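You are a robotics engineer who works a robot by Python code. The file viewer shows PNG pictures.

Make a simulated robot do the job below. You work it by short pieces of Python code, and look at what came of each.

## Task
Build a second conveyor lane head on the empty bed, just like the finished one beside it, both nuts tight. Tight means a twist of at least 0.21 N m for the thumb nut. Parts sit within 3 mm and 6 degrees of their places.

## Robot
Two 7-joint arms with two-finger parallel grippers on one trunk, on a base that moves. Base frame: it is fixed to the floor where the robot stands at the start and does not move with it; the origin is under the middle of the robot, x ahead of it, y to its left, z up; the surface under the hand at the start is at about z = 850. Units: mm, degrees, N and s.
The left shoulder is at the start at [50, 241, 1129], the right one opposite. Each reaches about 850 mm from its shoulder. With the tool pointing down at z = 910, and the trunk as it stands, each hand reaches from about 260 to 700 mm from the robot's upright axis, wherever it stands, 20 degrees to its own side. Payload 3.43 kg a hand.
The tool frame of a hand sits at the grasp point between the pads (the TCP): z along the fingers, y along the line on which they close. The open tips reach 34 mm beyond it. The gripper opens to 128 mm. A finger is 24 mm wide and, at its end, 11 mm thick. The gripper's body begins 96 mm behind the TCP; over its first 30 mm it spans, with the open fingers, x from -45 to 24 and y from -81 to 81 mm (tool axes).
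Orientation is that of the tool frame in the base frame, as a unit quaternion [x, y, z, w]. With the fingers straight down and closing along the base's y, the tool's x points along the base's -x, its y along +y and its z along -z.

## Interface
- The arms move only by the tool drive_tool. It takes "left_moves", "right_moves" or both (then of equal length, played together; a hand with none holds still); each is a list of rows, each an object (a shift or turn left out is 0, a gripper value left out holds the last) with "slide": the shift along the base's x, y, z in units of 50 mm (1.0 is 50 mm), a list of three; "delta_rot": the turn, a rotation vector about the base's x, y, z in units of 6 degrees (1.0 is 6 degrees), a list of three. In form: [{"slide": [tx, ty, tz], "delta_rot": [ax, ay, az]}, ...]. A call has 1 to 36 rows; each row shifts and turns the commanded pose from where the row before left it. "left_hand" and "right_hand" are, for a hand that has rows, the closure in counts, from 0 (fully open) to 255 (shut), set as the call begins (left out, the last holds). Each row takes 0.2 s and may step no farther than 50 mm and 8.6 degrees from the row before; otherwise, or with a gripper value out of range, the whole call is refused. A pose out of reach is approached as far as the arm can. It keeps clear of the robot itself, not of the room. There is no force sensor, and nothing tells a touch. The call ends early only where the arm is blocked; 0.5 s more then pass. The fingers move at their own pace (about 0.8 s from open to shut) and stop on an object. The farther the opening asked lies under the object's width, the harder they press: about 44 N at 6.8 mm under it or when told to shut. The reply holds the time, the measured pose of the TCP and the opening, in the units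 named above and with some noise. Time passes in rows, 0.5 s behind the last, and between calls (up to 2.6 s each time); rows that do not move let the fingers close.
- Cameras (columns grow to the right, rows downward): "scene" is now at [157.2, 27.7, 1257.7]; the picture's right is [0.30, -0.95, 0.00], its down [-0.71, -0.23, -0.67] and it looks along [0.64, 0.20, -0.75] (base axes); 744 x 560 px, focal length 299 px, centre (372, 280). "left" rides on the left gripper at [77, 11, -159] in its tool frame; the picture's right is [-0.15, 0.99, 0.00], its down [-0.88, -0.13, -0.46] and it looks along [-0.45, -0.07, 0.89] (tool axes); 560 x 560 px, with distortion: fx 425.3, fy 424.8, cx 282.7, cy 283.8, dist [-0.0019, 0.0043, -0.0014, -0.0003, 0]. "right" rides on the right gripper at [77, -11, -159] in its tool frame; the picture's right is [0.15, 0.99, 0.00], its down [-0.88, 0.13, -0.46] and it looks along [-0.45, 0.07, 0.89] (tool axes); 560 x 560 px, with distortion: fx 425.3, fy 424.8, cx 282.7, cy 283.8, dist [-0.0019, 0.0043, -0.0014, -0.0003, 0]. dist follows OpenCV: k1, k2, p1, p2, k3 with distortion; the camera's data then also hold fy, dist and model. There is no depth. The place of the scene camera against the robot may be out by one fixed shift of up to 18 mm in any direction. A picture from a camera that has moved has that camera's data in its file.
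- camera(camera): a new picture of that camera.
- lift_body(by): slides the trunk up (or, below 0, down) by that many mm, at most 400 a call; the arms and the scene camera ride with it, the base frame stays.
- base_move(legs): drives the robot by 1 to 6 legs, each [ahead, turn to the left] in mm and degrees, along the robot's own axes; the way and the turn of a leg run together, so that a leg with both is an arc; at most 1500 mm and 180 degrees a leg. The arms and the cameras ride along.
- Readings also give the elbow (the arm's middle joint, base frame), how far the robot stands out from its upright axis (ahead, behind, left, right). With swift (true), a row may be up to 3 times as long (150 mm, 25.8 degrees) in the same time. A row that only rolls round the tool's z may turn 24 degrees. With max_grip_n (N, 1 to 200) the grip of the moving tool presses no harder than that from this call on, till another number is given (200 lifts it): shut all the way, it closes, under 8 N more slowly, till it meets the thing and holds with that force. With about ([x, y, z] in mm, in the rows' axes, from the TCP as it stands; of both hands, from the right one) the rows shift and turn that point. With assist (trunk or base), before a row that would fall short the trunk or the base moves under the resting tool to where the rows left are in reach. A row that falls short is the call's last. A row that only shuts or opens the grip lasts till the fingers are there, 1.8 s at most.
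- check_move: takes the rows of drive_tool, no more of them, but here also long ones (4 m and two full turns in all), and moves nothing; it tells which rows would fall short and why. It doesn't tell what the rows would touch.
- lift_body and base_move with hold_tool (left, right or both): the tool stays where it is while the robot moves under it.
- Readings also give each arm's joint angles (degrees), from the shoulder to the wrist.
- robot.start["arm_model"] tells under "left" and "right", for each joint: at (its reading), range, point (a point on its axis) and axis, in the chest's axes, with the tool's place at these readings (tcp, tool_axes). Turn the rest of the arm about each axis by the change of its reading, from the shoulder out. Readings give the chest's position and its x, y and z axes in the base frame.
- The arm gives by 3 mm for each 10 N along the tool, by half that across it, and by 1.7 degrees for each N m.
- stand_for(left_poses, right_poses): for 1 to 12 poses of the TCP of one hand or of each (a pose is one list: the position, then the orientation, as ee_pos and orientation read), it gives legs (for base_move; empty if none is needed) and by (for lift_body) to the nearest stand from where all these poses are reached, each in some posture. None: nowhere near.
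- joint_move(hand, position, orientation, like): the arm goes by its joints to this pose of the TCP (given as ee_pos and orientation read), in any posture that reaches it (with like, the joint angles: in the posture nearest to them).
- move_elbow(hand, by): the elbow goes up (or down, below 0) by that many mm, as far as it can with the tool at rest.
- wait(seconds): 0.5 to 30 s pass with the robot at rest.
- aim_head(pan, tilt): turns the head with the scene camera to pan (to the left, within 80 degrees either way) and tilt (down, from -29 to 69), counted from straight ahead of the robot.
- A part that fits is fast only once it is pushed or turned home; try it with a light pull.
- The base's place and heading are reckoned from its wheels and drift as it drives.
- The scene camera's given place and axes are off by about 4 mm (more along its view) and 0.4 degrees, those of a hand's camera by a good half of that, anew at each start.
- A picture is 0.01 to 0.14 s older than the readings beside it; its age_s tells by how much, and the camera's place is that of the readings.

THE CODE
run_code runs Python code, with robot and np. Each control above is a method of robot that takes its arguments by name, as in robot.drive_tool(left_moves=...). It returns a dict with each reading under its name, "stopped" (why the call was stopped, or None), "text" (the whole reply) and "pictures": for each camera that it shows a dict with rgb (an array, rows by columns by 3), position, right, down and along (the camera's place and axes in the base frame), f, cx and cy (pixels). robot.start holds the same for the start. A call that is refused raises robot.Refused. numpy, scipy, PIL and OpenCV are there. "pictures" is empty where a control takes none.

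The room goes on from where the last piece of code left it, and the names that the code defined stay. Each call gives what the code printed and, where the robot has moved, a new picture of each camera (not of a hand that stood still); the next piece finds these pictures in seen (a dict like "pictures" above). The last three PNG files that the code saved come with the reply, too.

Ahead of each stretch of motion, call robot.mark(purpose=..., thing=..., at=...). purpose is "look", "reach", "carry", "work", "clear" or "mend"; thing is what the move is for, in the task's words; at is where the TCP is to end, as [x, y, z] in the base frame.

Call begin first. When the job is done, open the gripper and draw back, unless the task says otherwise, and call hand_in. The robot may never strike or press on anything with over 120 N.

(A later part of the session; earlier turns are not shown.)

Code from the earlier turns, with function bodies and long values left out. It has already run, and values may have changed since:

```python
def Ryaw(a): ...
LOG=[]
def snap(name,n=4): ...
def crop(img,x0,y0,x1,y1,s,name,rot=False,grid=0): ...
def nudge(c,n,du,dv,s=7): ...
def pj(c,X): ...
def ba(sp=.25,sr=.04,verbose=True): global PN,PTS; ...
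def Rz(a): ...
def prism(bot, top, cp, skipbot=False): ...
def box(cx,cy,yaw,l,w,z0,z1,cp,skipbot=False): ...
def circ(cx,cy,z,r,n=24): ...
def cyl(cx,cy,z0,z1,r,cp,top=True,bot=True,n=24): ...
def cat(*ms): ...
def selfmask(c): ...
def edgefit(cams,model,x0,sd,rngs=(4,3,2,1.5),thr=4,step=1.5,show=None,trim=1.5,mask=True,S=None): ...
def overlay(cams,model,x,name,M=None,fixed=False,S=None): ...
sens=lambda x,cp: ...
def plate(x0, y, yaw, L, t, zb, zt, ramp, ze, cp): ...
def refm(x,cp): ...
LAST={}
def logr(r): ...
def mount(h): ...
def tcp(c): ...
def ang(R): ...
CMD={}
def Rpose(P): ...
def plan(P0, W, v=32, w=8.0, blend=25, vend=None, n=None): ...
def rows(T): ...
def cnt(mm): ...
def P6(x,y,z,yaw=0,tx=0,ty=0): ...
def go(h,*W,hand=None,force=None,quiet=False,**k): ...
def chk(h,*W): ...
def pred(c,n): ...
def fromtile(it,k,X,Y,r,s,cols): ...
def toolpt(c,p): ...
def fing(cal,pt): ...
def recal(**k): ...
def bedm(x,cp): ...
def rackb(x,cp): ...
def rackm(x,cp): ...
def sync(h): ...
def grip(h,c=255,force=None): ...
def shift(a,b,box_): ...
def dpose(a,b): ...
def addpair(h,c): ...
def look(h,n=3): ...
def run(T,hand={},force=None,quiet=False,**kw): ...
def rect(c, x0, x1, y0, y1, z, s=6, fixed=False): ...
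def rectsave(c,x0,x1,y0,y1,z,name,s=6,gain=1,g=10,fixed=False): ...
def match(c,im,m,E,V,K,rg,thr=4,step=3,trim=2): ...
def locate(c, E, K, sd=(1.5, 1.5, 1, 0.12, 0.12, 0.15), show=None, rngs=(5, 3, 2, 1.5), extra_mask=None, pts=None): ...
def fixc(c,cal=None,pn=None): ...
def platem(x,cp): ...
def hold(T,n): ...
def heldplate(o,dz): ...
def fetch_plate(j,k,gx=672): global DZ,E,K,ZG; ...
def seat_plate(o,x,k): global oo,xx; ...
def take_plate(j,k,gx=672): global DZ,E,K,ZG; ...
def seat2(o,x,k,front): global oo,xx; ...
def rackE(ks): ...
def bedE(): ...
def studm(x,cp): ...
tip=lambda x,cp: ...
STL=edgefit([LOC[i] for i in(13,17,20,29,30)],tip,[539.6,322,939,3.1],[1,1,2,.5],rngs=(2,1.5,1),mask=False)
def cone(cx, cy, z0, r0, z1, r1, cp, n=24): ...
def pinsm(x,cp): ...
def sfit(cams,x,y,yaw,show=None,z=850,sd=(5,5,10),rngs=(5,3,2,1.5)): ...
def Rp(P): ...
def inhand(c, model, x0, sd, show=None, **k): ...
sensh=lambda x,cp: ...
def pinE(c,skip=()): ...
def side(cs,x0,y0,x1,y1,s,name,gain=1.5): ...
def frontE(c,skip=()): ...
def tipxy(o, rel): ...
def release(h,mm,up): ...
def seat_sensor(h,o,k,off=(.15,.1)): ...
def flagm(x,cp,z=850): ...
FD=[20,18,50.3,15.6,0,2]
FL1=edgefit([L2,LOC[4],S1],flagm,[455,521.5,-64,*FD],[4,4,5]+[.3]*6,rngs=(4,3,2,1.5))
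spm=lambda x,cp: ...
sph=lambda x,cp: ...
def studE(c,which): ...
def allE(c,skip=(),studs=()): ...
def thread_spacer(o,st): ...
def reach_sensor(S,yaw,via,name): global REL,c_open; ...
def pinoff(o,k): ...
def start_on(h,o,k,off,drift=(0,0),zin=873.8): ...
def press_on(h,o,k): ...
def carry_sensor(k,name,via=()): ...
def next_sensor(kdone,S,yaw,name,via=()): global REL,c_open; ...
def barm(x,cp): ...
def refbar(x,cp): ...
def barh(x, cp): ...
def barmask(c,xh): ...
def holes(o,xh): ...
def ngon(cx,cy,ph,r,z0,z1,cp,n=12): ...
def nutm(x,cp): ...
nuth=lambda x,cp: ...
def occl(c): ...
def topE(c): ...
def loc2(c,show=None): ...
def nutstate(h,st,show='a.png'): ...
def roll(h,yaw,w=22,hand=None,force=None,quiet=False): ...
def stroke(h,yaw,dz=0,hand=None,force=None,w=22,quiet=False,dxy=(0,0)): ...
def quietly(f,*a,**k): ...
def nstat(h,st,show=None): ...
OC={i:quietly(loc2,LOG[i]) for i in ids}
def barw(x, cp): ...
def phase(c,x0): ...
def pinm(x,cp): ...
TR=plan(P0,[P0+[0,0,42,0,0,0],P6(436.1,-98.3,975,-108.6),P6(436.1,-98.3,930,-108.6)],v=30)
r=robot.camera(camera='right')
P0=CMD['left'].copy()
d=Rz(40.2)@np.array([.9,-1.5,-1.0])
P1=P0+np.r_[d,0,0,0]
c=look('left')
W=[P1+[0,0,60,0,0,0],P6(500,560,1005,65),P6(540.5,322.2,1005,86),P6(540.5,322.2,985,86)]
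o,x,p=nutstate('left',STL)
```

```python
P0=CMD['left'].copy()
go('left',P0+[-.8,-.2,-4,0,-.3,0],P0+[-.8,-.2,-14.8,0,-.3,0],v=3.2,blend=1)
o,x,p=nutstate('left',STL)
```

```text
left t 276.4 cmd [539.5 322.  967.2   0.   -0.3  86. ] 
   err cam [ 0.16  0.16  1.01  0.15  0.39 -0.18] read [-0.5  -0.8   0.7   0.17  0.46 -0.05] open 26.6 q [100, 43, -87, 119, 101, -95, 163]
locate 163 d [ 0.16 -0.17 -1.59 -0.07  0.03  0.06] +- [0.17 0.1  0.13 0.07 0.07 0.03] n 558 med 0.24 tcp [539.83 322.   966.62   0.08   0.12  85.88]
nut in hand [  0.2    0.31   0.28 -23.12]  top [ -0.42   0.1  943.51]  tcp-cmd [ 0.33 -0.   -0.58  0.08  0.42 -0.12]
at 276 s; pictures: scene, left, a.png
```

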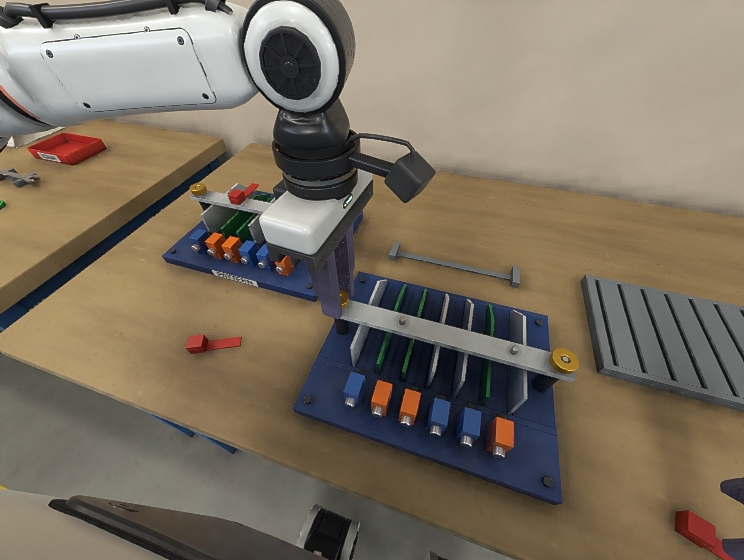

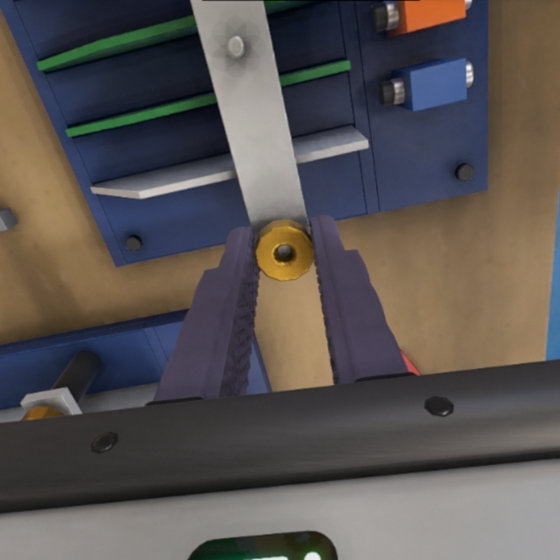

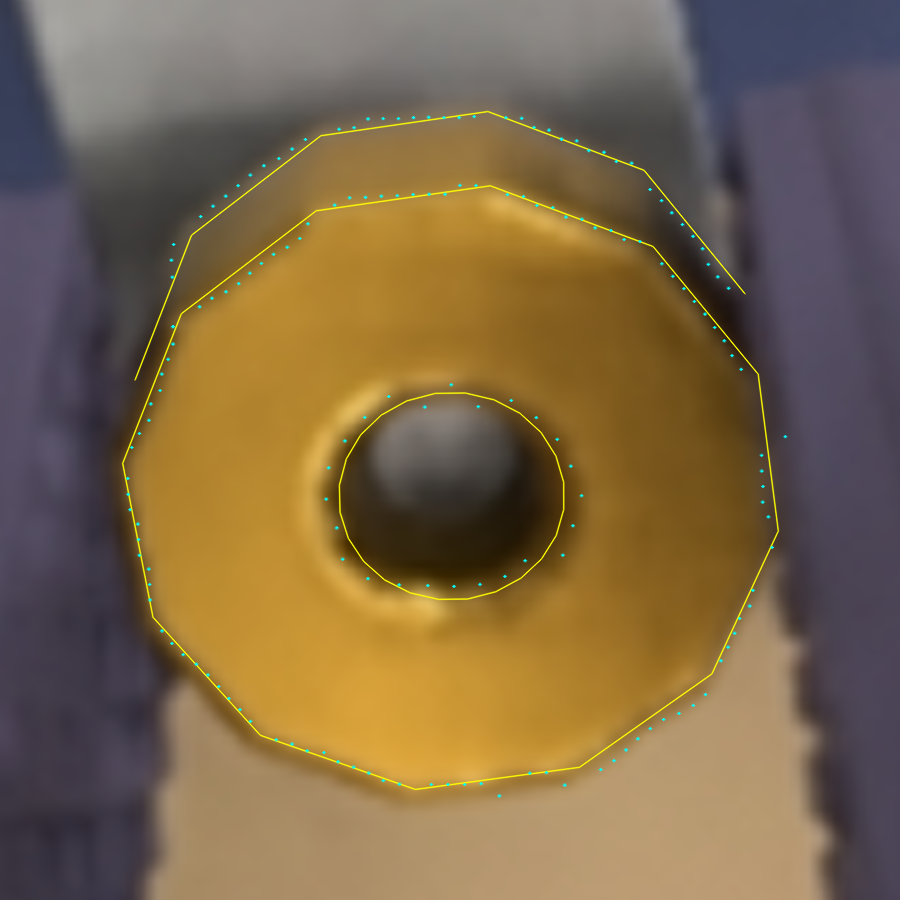

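```python
robot.mark(purpose='work',thing='left thumb nut',at=[540,322.2,960])
P0=CMD['left'].copy();P1=P0+[.2,0,-2.3,0,0,0];P2=P1+[0,0,-.6,0,0,-330]
run({'left':np.array([P0]+list(plan(P1,[P2],w=22)))})
lag,x,p=nstat('left',STL,'a.png')
```

```text
left t 280.4 cmd [ 539.7  322.   964.3    0.    -0.3 -244. ] 
   err cam [ 0.84 -0.58  2.39 -0.45  0.1  -0.41] read [ 0.5   0.3   2.1  -0.47  0.19 -0.27] open 26.6 q [87, 42, -73, 120, 96, -104, -166]
yaw -244 lag read -0.34 vis 0.58  phase 0.4  open 26.6 top 942.76 inhand [  0.4    0.23 -22.41] tcp-cmd [0.02 0.32 0.88]
at 280 s; pictures: scene, left, a.png
```

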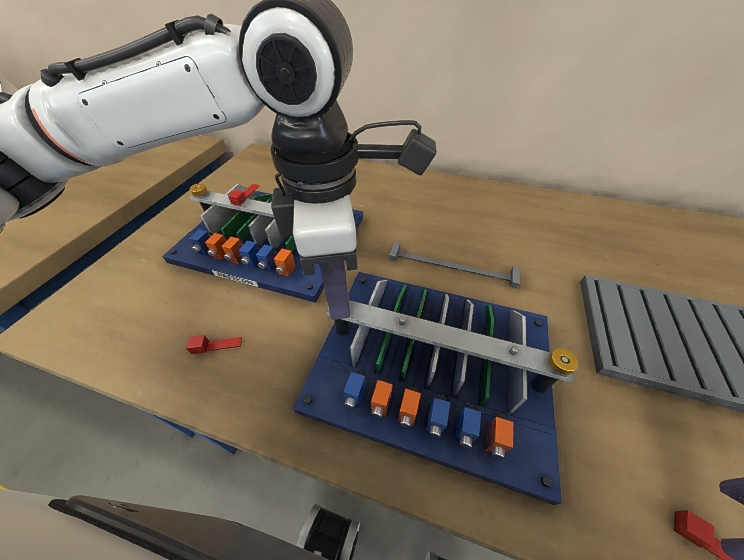

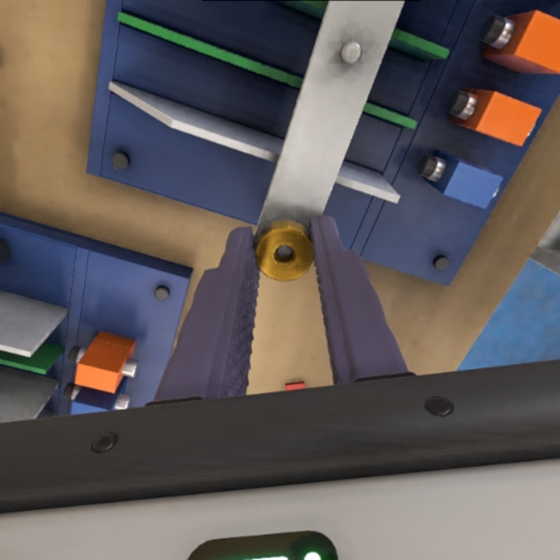

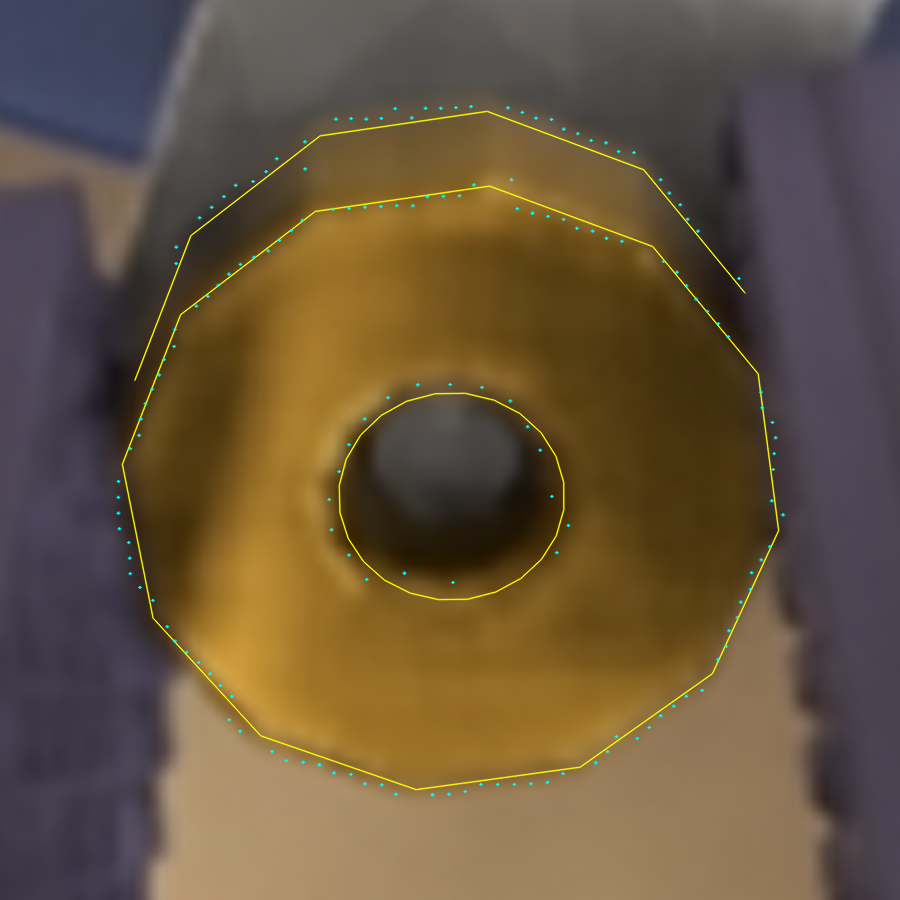

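```python
xg=np.array([.3,.2,0,-22.])
for k in range(3):
    stroke('left',86,0.7 if k==0 else 0,hand=cnt(36),quiet=True);lag,x,p=nstat('left',STL)
    assert abs(x[2])<5 and np.hypot(x[0],x[1])<2.5 and LAST['left']['o']>34
    stroke('left',-244,-1.6,hand=255,force=20,quiet=True);lag,x,p=nstat('left',STL,'a.png')
    if lag>.15 or abs(x[2])>2.5: break
print(CMD['left'])
```

```text
yaw 86 lag read 0.30 vis 0.30  phase 0.8  open 36.5 top 942.49 inhand [ -0.45  -0.03 -22.13] tcp-cmd [-0.22  0.65 -0.38]
yaw -244 lag read -0.22 vis -0.15  phase 0.3  open 26.4 top 942.02 inhand [ -0.02   0.23 -21.47] tcp-cmd [0.   0.47 0.08]
yaw 86 lag read -0.04 vis -0.16  phase 1.1  open 36.9 top 941.00 inhand [  0.1   -0.07 -21.89] tcp-cmd [-0.44  0.3  -0.51]
yaw -244 lag read -0.10 vis 0.84  phase 0.0  open 26.4 top 940.12 inhand [  0.13   0.32 -21.77] tcp-cmd [0.15 0.45 0.09]
yaw 86 lag read 0.20 vis 0.28  phase 0.1  open 36.7 top 939.12 inhand [ -0.21   0.   -21.46] tcp-cmd [-0.17  0.78 -1.21]
yaw -244 lag read -0.22 vis 0.06  phase 0.2  open 26.8 top 938.21 inhand [ -0.05   0.29 -21.4 ] tcp-cmd [-0.12  0.8  -0.6 ]
[ 539.7  322.   960.2    0.    -0.3 -244. ]
at 309 s; pictures: scene, left, a.png
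```

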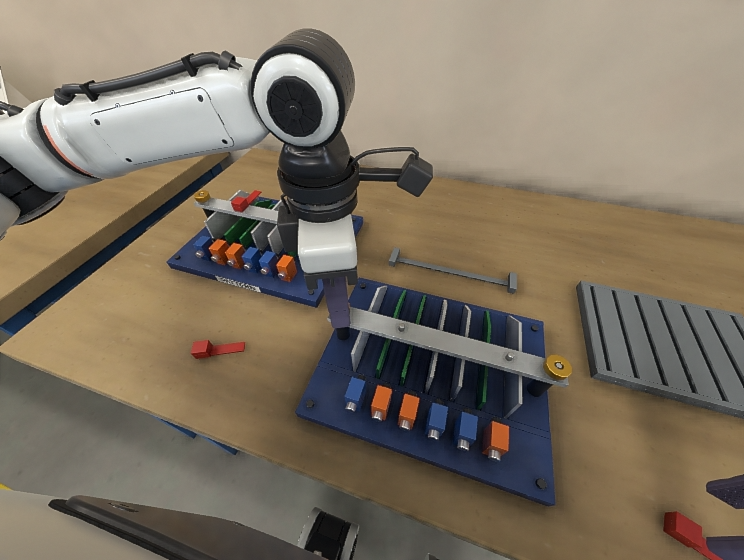

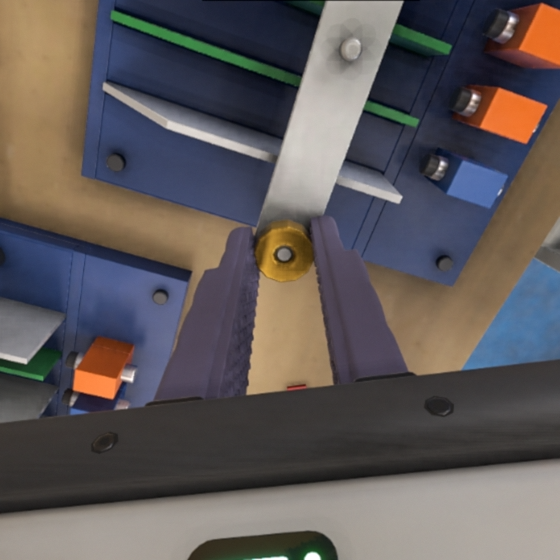

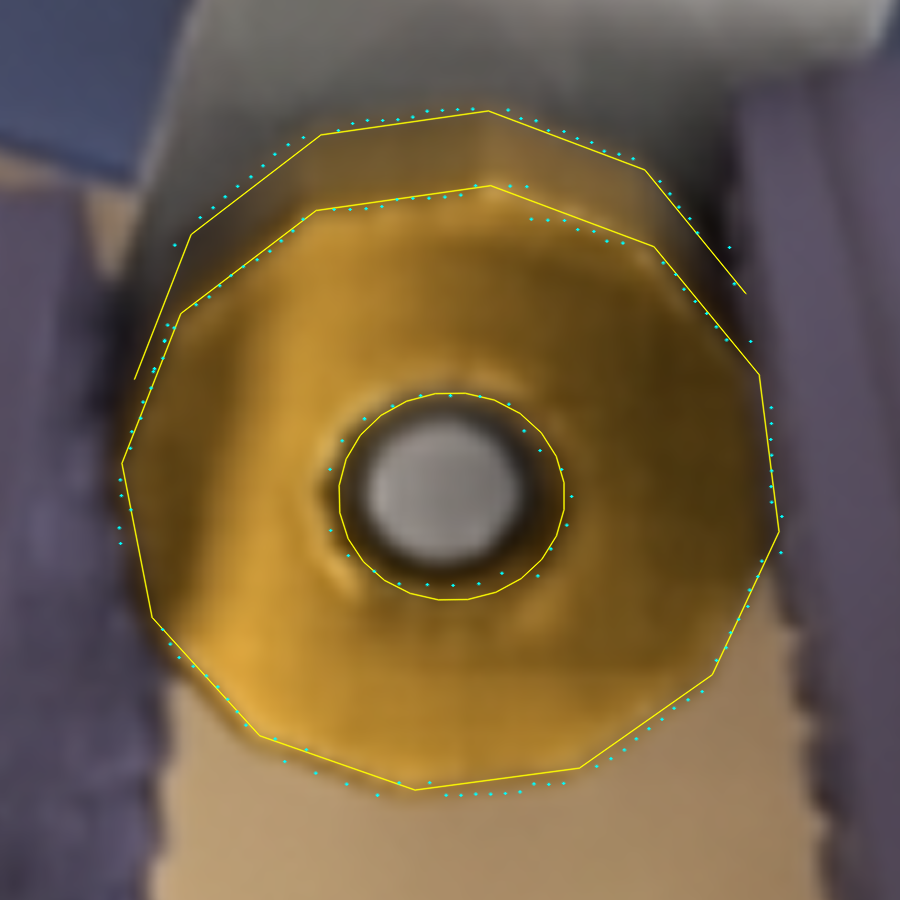

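```python
stroke('left',56,0.4,hand=cnt(36),quiet=True);lag,x,p=nstat('left',STL)
assert abs(x[2])<5 and np.hypot(x[0],x[1])<2.5 and LAST['left']['o']>34
stroke('left',-10,-.2,hand=255,force=32,quiet=True);lag,x,p=nstat('left',STL,'a.png');o0=LAST['left']['o']
while lag<.55 and abs(phase(LOG[-1],x)[0])<5.5 and LAST['left']['o']<o0+.6 and CMD['left'][5]>-220:
    stroke('left',CMD['left'][5]-(44 if lag<.05 and x[2]<1.5 else 20),-.1,quiet=True);lag,x,p=nstat('left',STL,'a.png');print('   ',phase(LOG[-1],x))
```

```text
yaw 56 lag read -0.04 vis 0.01  phase -0.0  open 36.2 top 937.81 inhand [ -0.48  -0.88 -21.09] tcp-cmd [-0.15  1.3  -1.71]
yaw -10 lag read -0.01 vis 0.03  phase 0.6  open 26.2 top 937.91 inhand [ -0.64  -0.06 -21.13] tcp-cmd [ 0.88 -0.44 -1.35]
yaw -54 lag read 0.20 vis 1.28  phase -0.2  open 26.2 top 939.14 inhand [ -0.71  -0.22 -21.01] tcp-cmd [ 0.61 -0.66 -0.15]
    (np.float64(0.8558029214063225), np.float64(0.154188671468207))
yaw -74 lag read -0.02 vis 0.15  phase 0.5  open 26.2 top 937.80 inhand [ -0.55  -0.25 -21.4 ] tcp-cmd [ 0.49 -0.9  -1.  ]
    (np.float64(0.8186326438676375), np.float64(0.19785288013823626))
yaw -118 lag read -0.16 vis -0.03  phase 1.3  open 26.2 top 937.69 inhand [ -0.48  -0.17 -21.14] tcp-cmd [-0.34 -0.57 -1.27]
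    (np.float64(1.76744620986004), np.float64(0.16816489840709842))
yaw -162 lag read 0.27 vis 0.43  phase 3.3  open 26.6 top 937.03 inhand [  0.49  -0.18 -22.39] tcp-cmd [-0.06 -0.21 -0.57]
    (np.float64(3.086109608578745), np.float64(0.17570247816273574))
yaw -182 lag read 0.30 vis 0.32  phase 7.8  open 26.7 top 937.66 inhand [  1.49  -0.15 -22.02] tcp-cmd [ 0.99  0.35 -0.21]
    (np.float64(8.129935755659691), np.float64(0.1857898139925721))
at 320 s; pictures: scene, left, a.png
```

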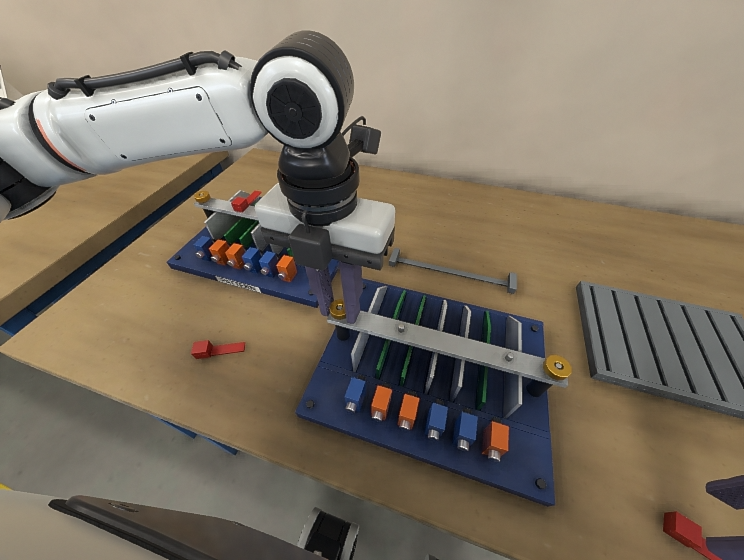

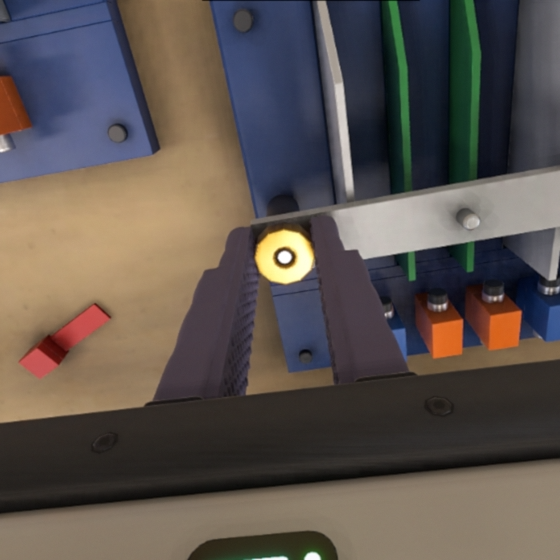

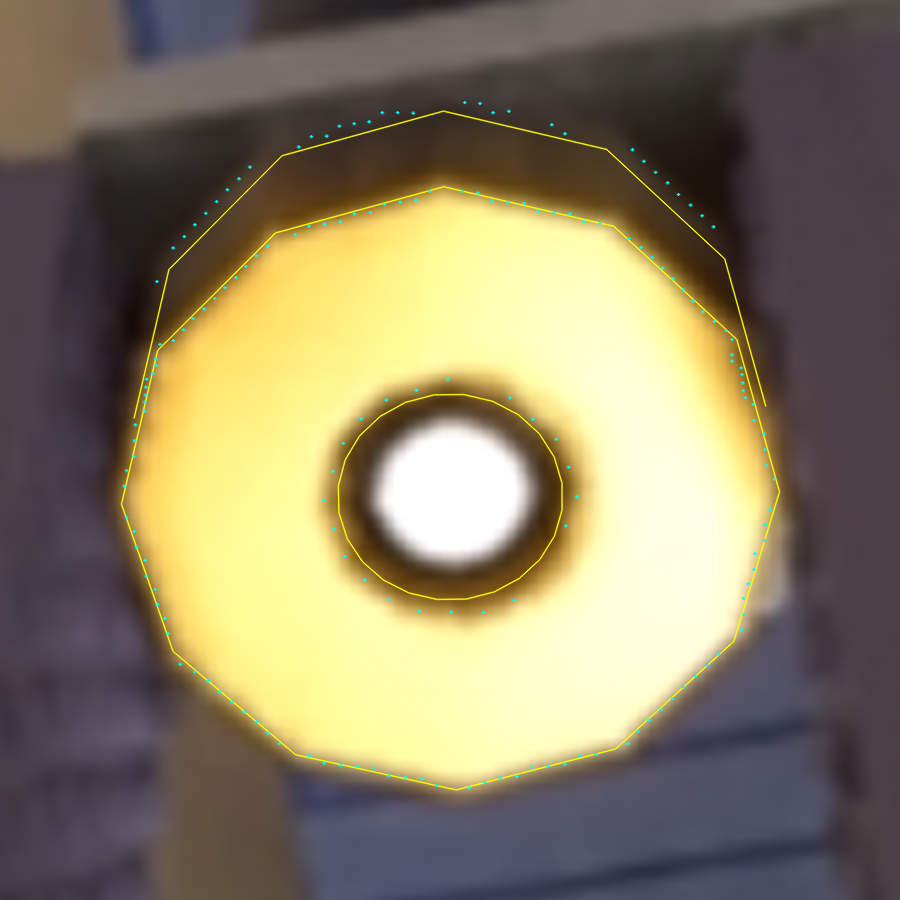

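```python
xg=np.array([1.5,0,5,-22.])
stroke('left',-197,0,hand=255,force=44,w=8);lag,x,p=nstat('left',STL,'a.png');print(phase(LOG[-1],x))
```

```text
left t 321.0 cmd [ 539.7  322.   959.9    0.    -0.3 -197. ] 
   err cam [ 0.4  -0.46  0.62 -0.24  0.25  0.44] read [ 0.6   0.7  -0.4  -0.26  0.11  0.56] open 26.7 q [88, 43, -78, 120, 94, -100, -119]
yaw -197 lag read 0.50 vis 0.67  phase 12.6  open 26.7 top 938.25 inhand [  0.8   -0.08 -21.31] tcp-cmd [ 0.56  0.05 -0.33]
(np.float64(12.943337974060238), np.float64(0.1395234459391583))
at 321 s; pictures: scene, left, a.png
```

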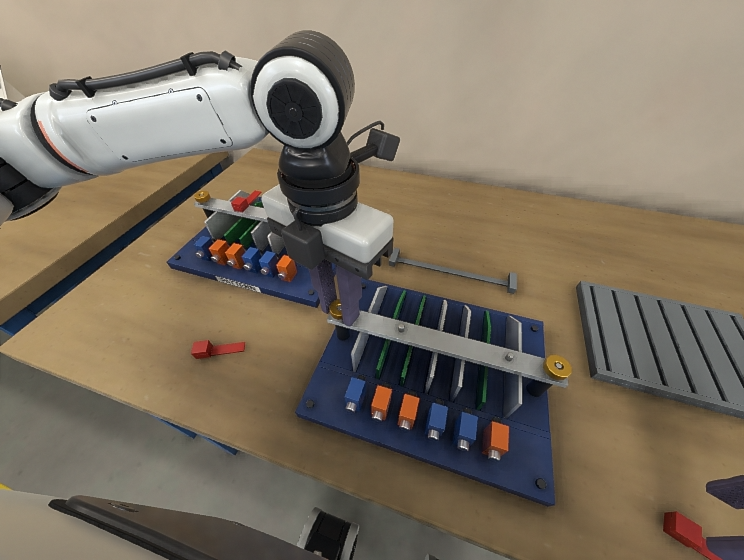

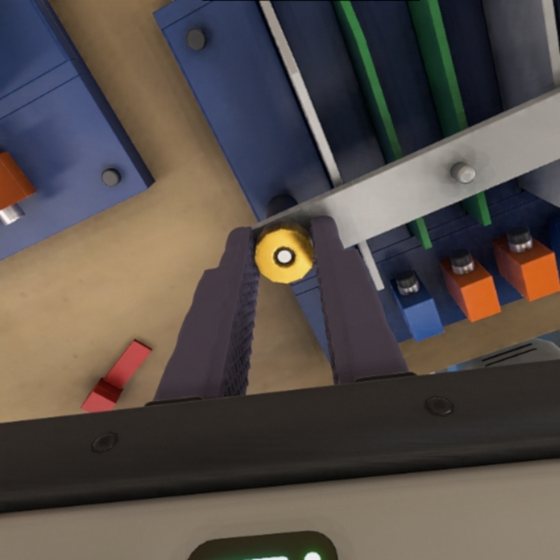

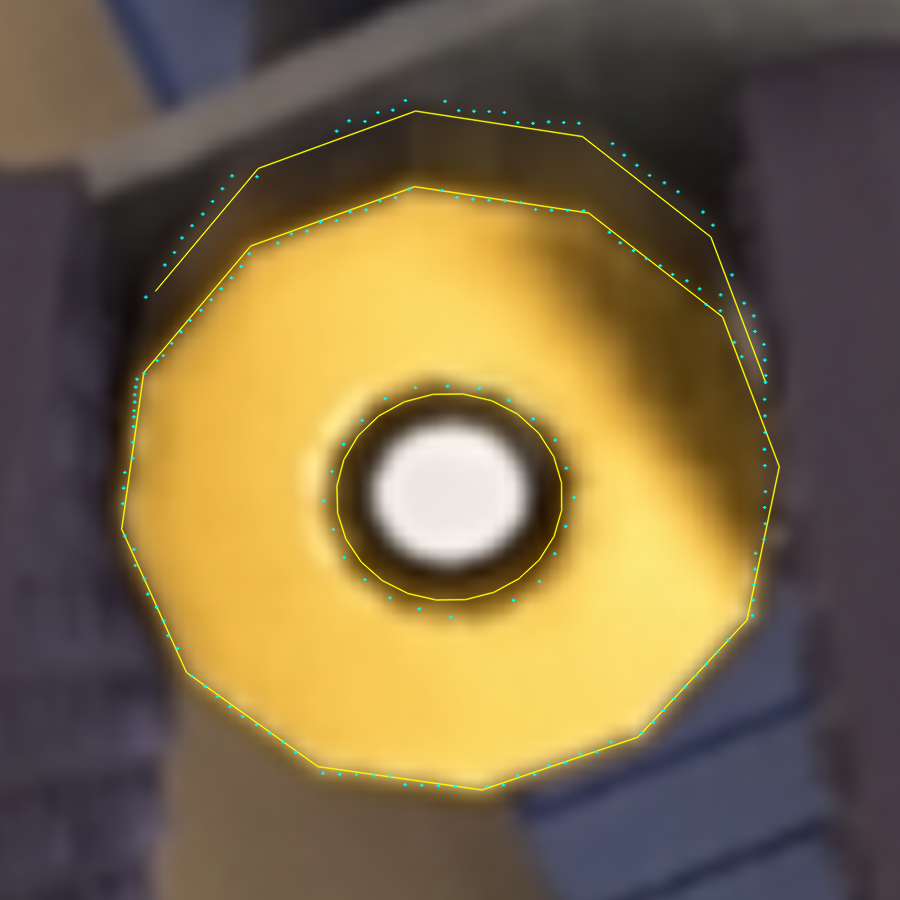

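```python
xg=np.array([1.,0,2,-21.6])
stroke('left',-222,0,w=9);lag,x,p=nstat('left',STL,'a.png');print(phase(LOG[-1],x))
```

```text
left t 322.1 cmd [ 539.7  322.   959.9    0.    -0.3 -222. ] 
   err cam [ 0.51  0.08 -0.37 -0.19  0.31  0.68] read [ 0.6   0.5  -0.4  -0.11  0.34  0.67] open 26.2 q [87, 43, -76, 120, 94, -101, -144]
yaw -222 lag read 0.68 vis 2.08  phase 4.2  open 26.2 top 938.96 inhand [  0.58   0.16 -21.1 ] tcp-cmd [0.89 0.06 0.17]
(np.float64(3.9983196358623445), np.float64(0.14788206078708302))
at 322 s; pictures: scene, left, a.png
```

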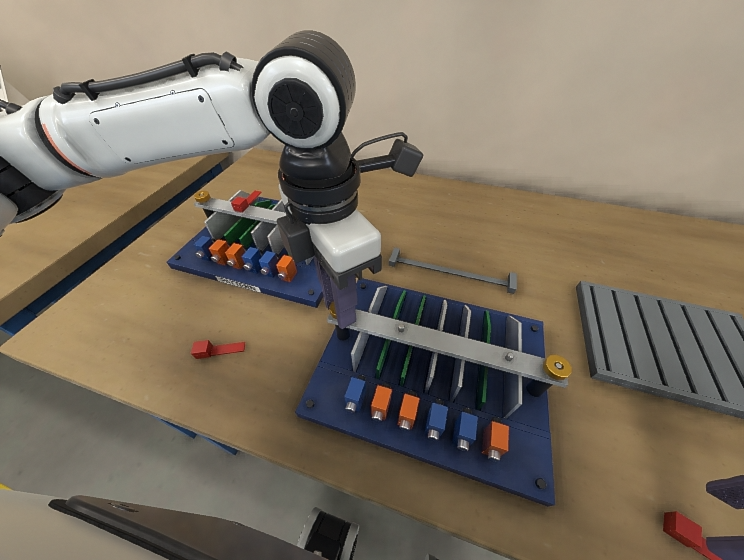

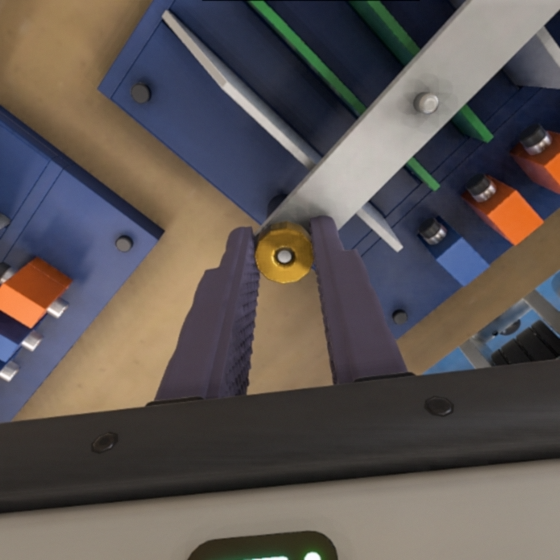

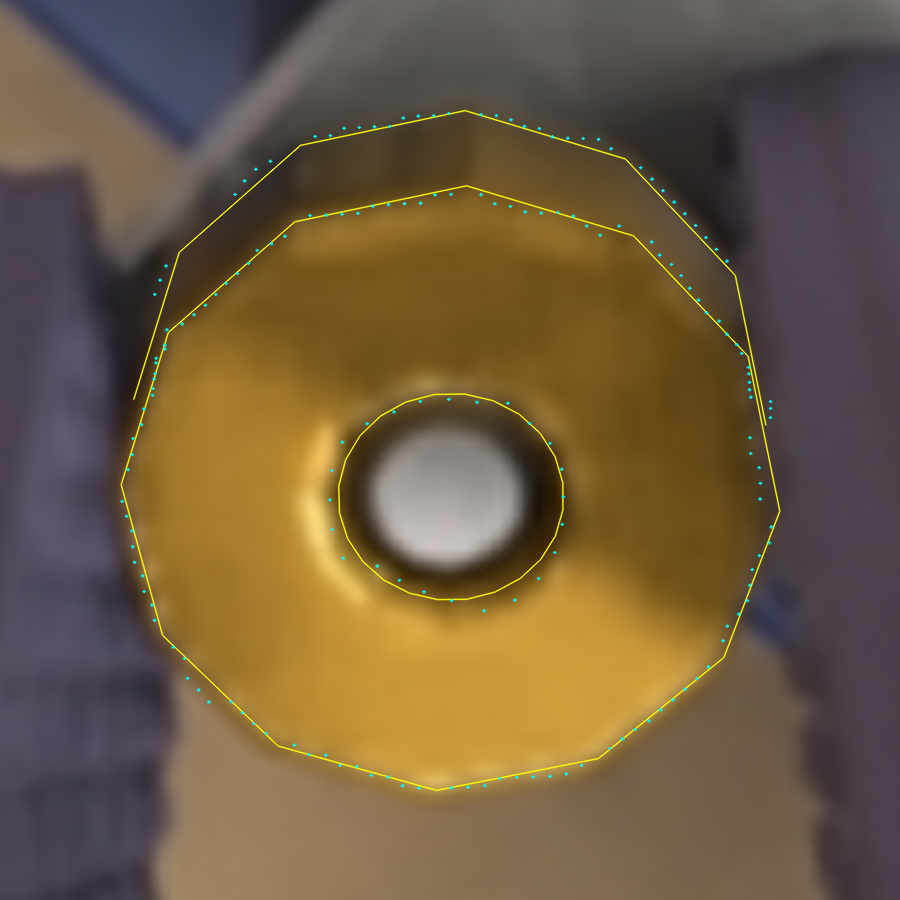

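```python
ids=[c['id'] for c in LOG if c['name']=='left' and c['id']>=162]
for i in ids:
    OC[i]=quietly(loc2,LOG[i])
print([(i,int(LOG[i]['cmd'][5])) for i in ids])
pm=lambda x,cp:cone(x[0],x[1],924.6,3.66,x[2],x[3],cp)
for grp in (ids[1:7],ids[-6:],[ids[-1],ids[-3],ids[-9],ids[-10],ids[-11],ids[-8]]):
    x=edgefit([OC[i] for i in grp],lambda x,cp:circ(*x),[540.3,235.3,934,3],[2,2,1,1],rngs=(3,2,1.5),show='a.png');print(grp,x)
for i in ids[-4:-1]:
    x=edgefit([OC[i]],flagm,[*FL1[:3],*FD],[3,3,3,.01,.01,.01,.01,.01,.01],rngs=(5,3,2,1.5),show='b.png');print(i,x[:3])
print(LAST['r']['text'])
c=look('right');print(c['read'],tcp(c))
```

```text
[(162, 86), (163, 86), (164, -244), (165, 86), (166, -244), (167, 86), (168, -244), (169, 86), (170, -244), (171, 56), (172, -10), (173, -54), (174, -74), (175, -118), (176, -162), (177, -182), (178, -197), (179, -222)]
[163, 164, 165, 166, 167, 168] [540.09 235.07 932.49   3.35]
[174, 175, 176, 177, 178, 179] [540.33 235.14 934.25   3.64]
[179, 177, 171, 170, 169, 172] [540.03 235.02 933.07   3.41]
176 [456.3  521.34 -63.76]
177 [456.76 519.89 -63.98]
178 [456.24 520.44 -63.83]
time_s: 322.1
left_ee_pos: [540.3, 322.5, 959.5]
left_orientation: [0.936, -0.353, 0.0, 0.001]
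left_opening: 26.2
left_joint angles: [86.7, 42.6, -76.5, 120.4, 93.6, -100.8, -143.6]
left_elbow: [456.4, 605.1, 1137.9]
right_ee_pos: [440.7, -98.3, 941.2]
right_orientation: [0.813, 0.583, -0.004, -0.004]
right_opening: 40.6
right_joint angles: [87.3, 76.1, -79.0, 144.1, -83.0, 95.6, -2.8]
right_elbow: [312.8, -367.0, 1146.8]
left joints allow a turn about the tool's z of: [20.0, -320.0]
trunk travel left (down, up): [-316.0, 85.0]
robot x, y, heading: [168.7, 170.7, 0.3]
stands out: [445.0, 280.0, 501.0, 597.0]
chest position: [166.9, 168.2, 1146.2]
chest axes: [[1.0, 0.0035, 0.0], [-0.0035, 1.0, 0.0001], [0.0, -0.0001, 1.0]]
head pan, tilt: [17.6, 48.2]
[ 440.7   -98.3   941.2     0.11    0.64 -108.71] (array([439.31, -98.31, 940.58]), array([[ 0.32,  0.95, -0.01],
       [ 0.95, -0.32,  0.  ],
       [-0.  , -0.01, -1.  ]]))
at 322 s; pictures: a.png, b.png
```

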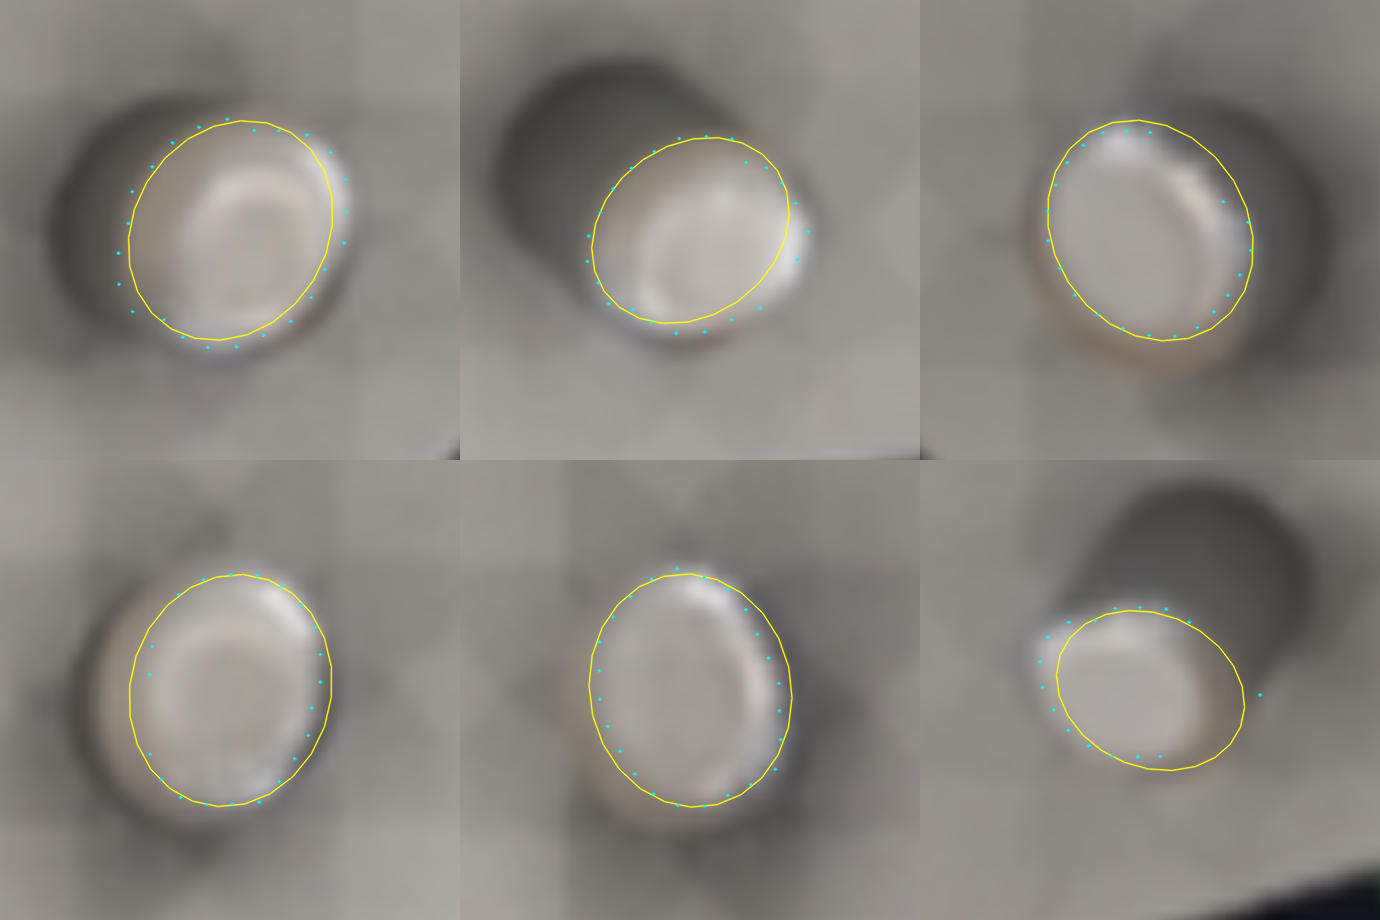

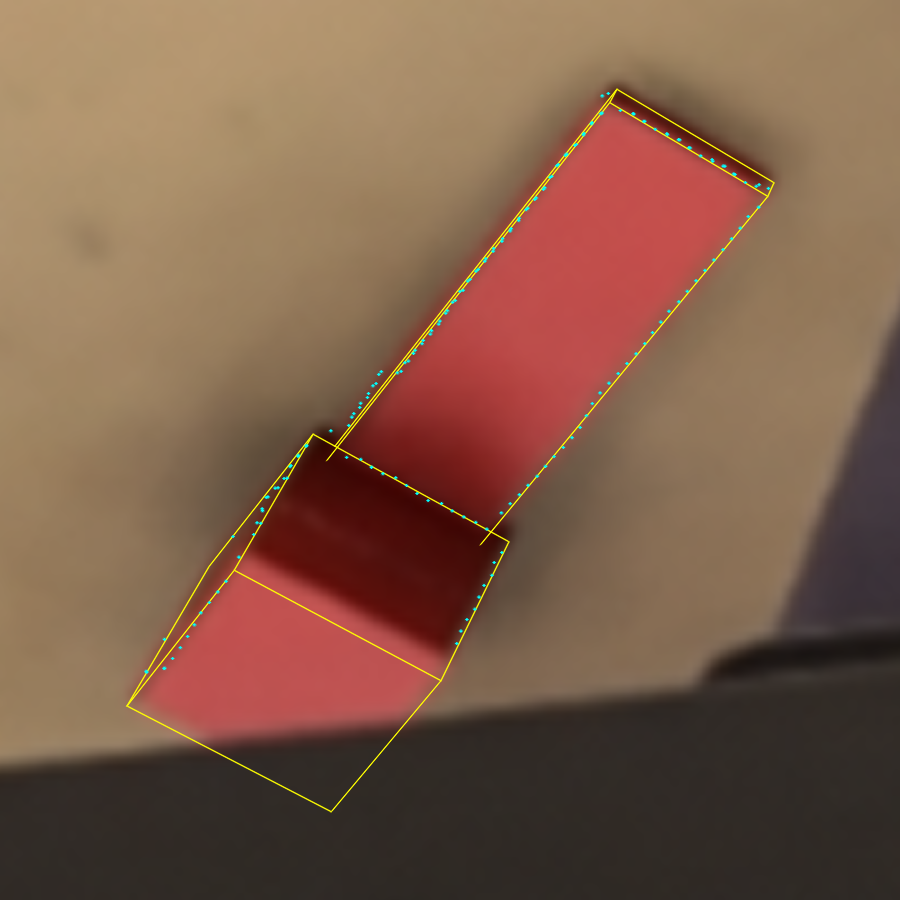

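```python
PINL=np.array([540.2,235.1,934.])
robot.mark(purpose='clear',thing='left thumb nut',at=[540,322,1000])
P0=CMD['left'].copy()
run({'left':np.array([P0,P0])},{'left':cnt(40)},quiet=True);assert LAST['left']['o']>36
robot.mark(purpose='reach',thing='left flag',at=[455.6,520.3,930])
W=[P0+[0,0,40,0,0,0],P6(458,516,995,-70),P6(455.6,520.3,930,-63.8)]
chk('left',*W)
go('left',*W,v=30,w=8.2)
robot.mark(purpose='reach',thing='right flag',at=[436.1,-98.3,887])
r=robot.lift_body(by=-110,hold_tool='both');logr(r);print(r['text'])
```

```text
every row is in reach
left t 327.8 cmd [455.6 520.3 930.    0.    0.  -63.8] 
   err cam [-0.12  0.68 -1.32  0.15 -0.37 -0.19] read [ 0.5  -0.3  -2.2   0.13 -0.22 -0.05] open 40.3 q [85, 91, -79, 136, 94, -94, -18]
time_s: 330.1
left_ee_pos: [455.3, 520.9, 928.0]
left_orientation: [0.53, 0.848, 0.003, 0.002]
left_opening: 40.3
left_joint angles: [101.9, 84.6, -71.5, 129.8, 111.1, -111.9, -14.7]
left_elbow: [260.5, 718.0, 1044.3]
right_ee_pos: [437.6, -98.0, 941.4]
right_orientation: [0.813, 0.583, -0.004, -0.003]
right_opening: 40.6
right_joint angles: [103.0, 70.1, -67.4, 135.7, -60.0, 110.2, 0.9]
right_elbow: [338.6, -358.4, 1063.4]
trunk travel left (down, up): [-200.0, 201.0]
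robot x, y, heading: [168.7, 170.7, 0.3]
stands out: [358.0, 280.0, 612.0, 590.0]
chest position: [168.7, 168.8, 1030.6]
chest axes: [[1.0, 0.0035, 0.0], [-0.0035, 1.0, 0.0], [0.0, 0.0, 1.0]]
head pan, tilt: [17.6, 48.2]
at 330 s; pictures: scene, left
```

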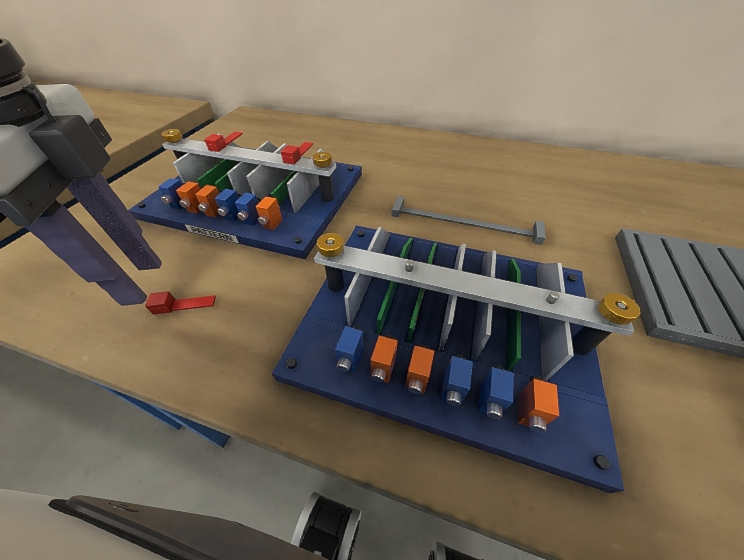

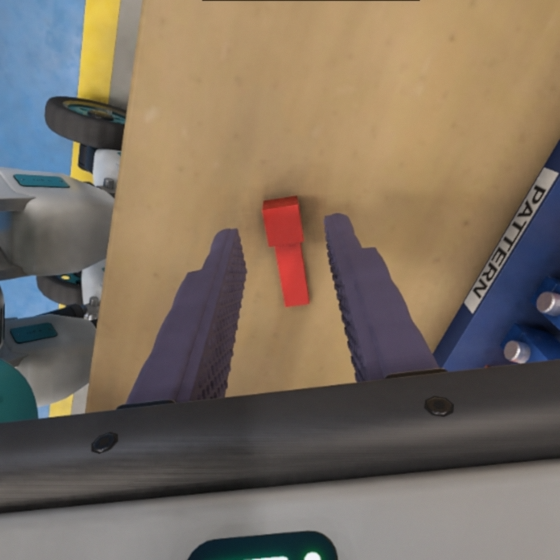

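```python
def flagh(x,cp): return flagm([x[0],x[1],x[2],x[4],x[5],x[6],x[7],0,x[8]],cp,z=x[3])
FH={}
for h,nm in(('left','a.png'),('right','b.png')):
    c=look(h);p,R=tcp(c);z0=850-(p[2]+LAST[h]['p'][2])/2
    x=inhand(c,flagh,[0,0,0,z0,20,17,50.3,15.6,2],[4,4,4,.3,1,2,2,1,.5],rngs=(7,4,2,1.5),mask=False,show=nm);FH[h]=x
    print(h,p,LAST[h]['p'],x)
```

```text
left [457.09 520.94 928.98] [455.3 520.9 928. ] [ -1.07  -0.64   0.33 -78.49  19.71  17.23  50.9   15.34   2.16]
right [438.59 -99.34 941.47] [437.6 -98.  941.4] [ -0.65  -1.88   0.04 -91.44  19.77  18.17  50.72  15.64   2.01]
at 330 s; pictures: a.png, b.png
```

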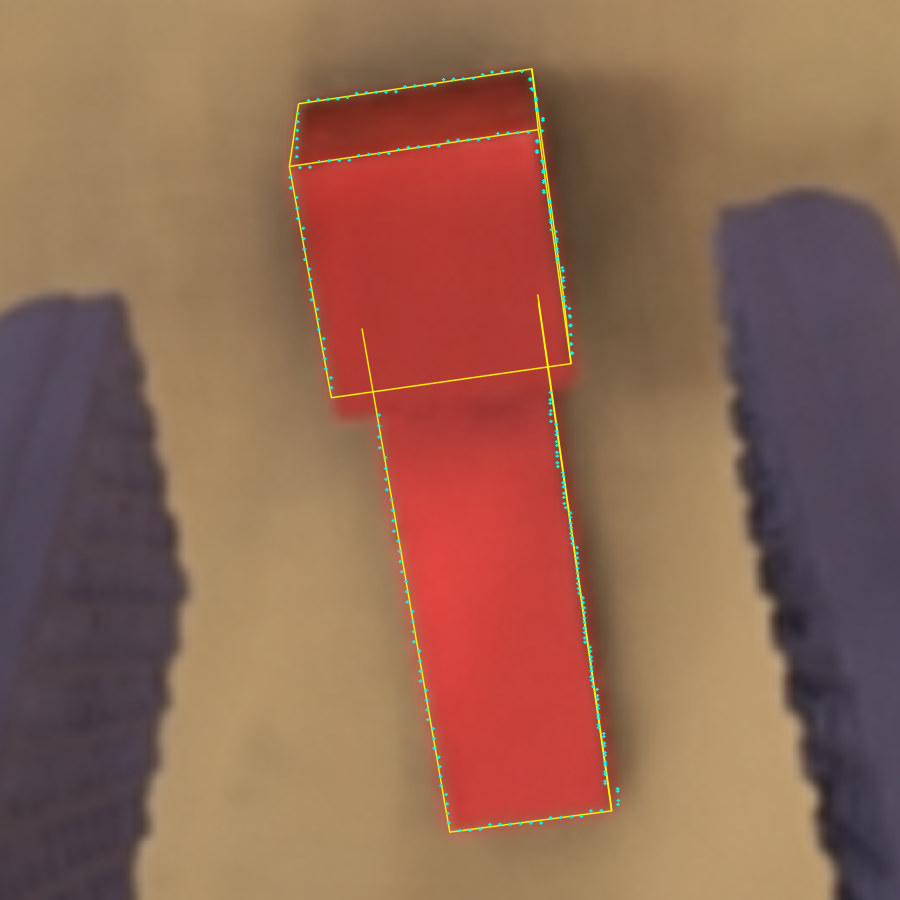

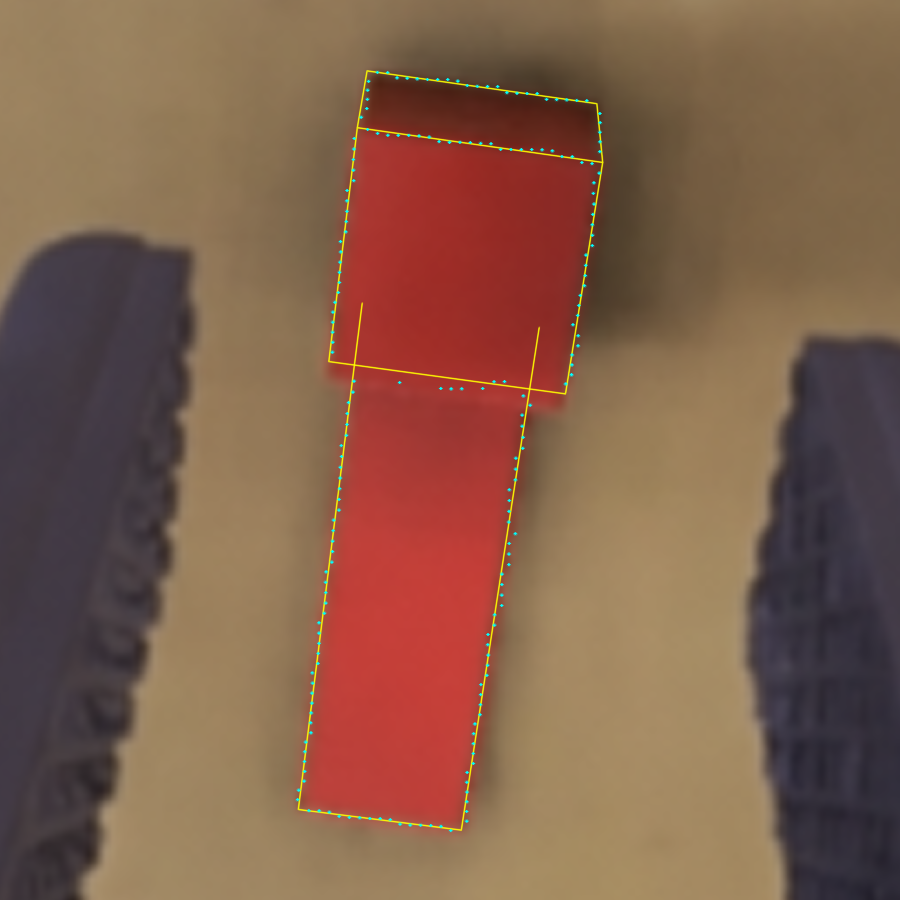

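```python
def flag2(x,cp):
    cx,cy,yaw,z,w,h,L,bw,bt,l=x[:10]
    ce=np.array([cx,cy,0])+Rz(yaw)@[l/2+L/2,0,0]
    E,V=box(ce[0],ce[1],yaw,L,bw,z,z+bt,cp)
    V=[v and not(np.linalg.norm(((a+b)/2)[:2]-[cx,cy])<w*.7) for v,(a,b) in zip(V,E)]
    E2=[];V2=[];u=Rz(yaw)@[1,0,0]
    for (a,b),v in zip(*box(cx,cy,yaw,l,w,z,z+h,cp)):
        if ((a+b)/2-[cx,cy,0])@u>l/2-.1 and min(a[2],b[2])>z+1:   # rear top edge: only its ends stand against the table
            E2+=[(a,a+(b-a)*.1),(b+(a-b)*.1,b)];V2+=[v,v]
        else:E2.append((a,b));V2.append(v)
    return cat((E2,V2),(E,V))
for h,nm,i in(('left','a.png',-2),('right','b.png',-1)):
    c=LOG[i];assert c['name']==h
    x=inhand(c,flag2,np.r_[FH[h][:9],21.3]+[.8,0,0,0,0,0,-1.5,0,0,0],[4,4,4,.3,1,2,2,1,.5,2],rngs=(3,2,1.5),mask=False,show=nm);FH[h]=x
    print(h,x)
cs=snap('scene',8);crop(cs,150,115,350,195,7,'c.png')
```

```text
left [ -0.1   -0.62   0.33 -78.49  19.7   17.25  48.88  15.33   2.31  21.67]
right [  0.1   -1.89   0.07 -91.44  19.71  18.21  49.21  15.67   2.01  21.3 ]
at 330 s; pictures: a.png, b.png, c.png
```

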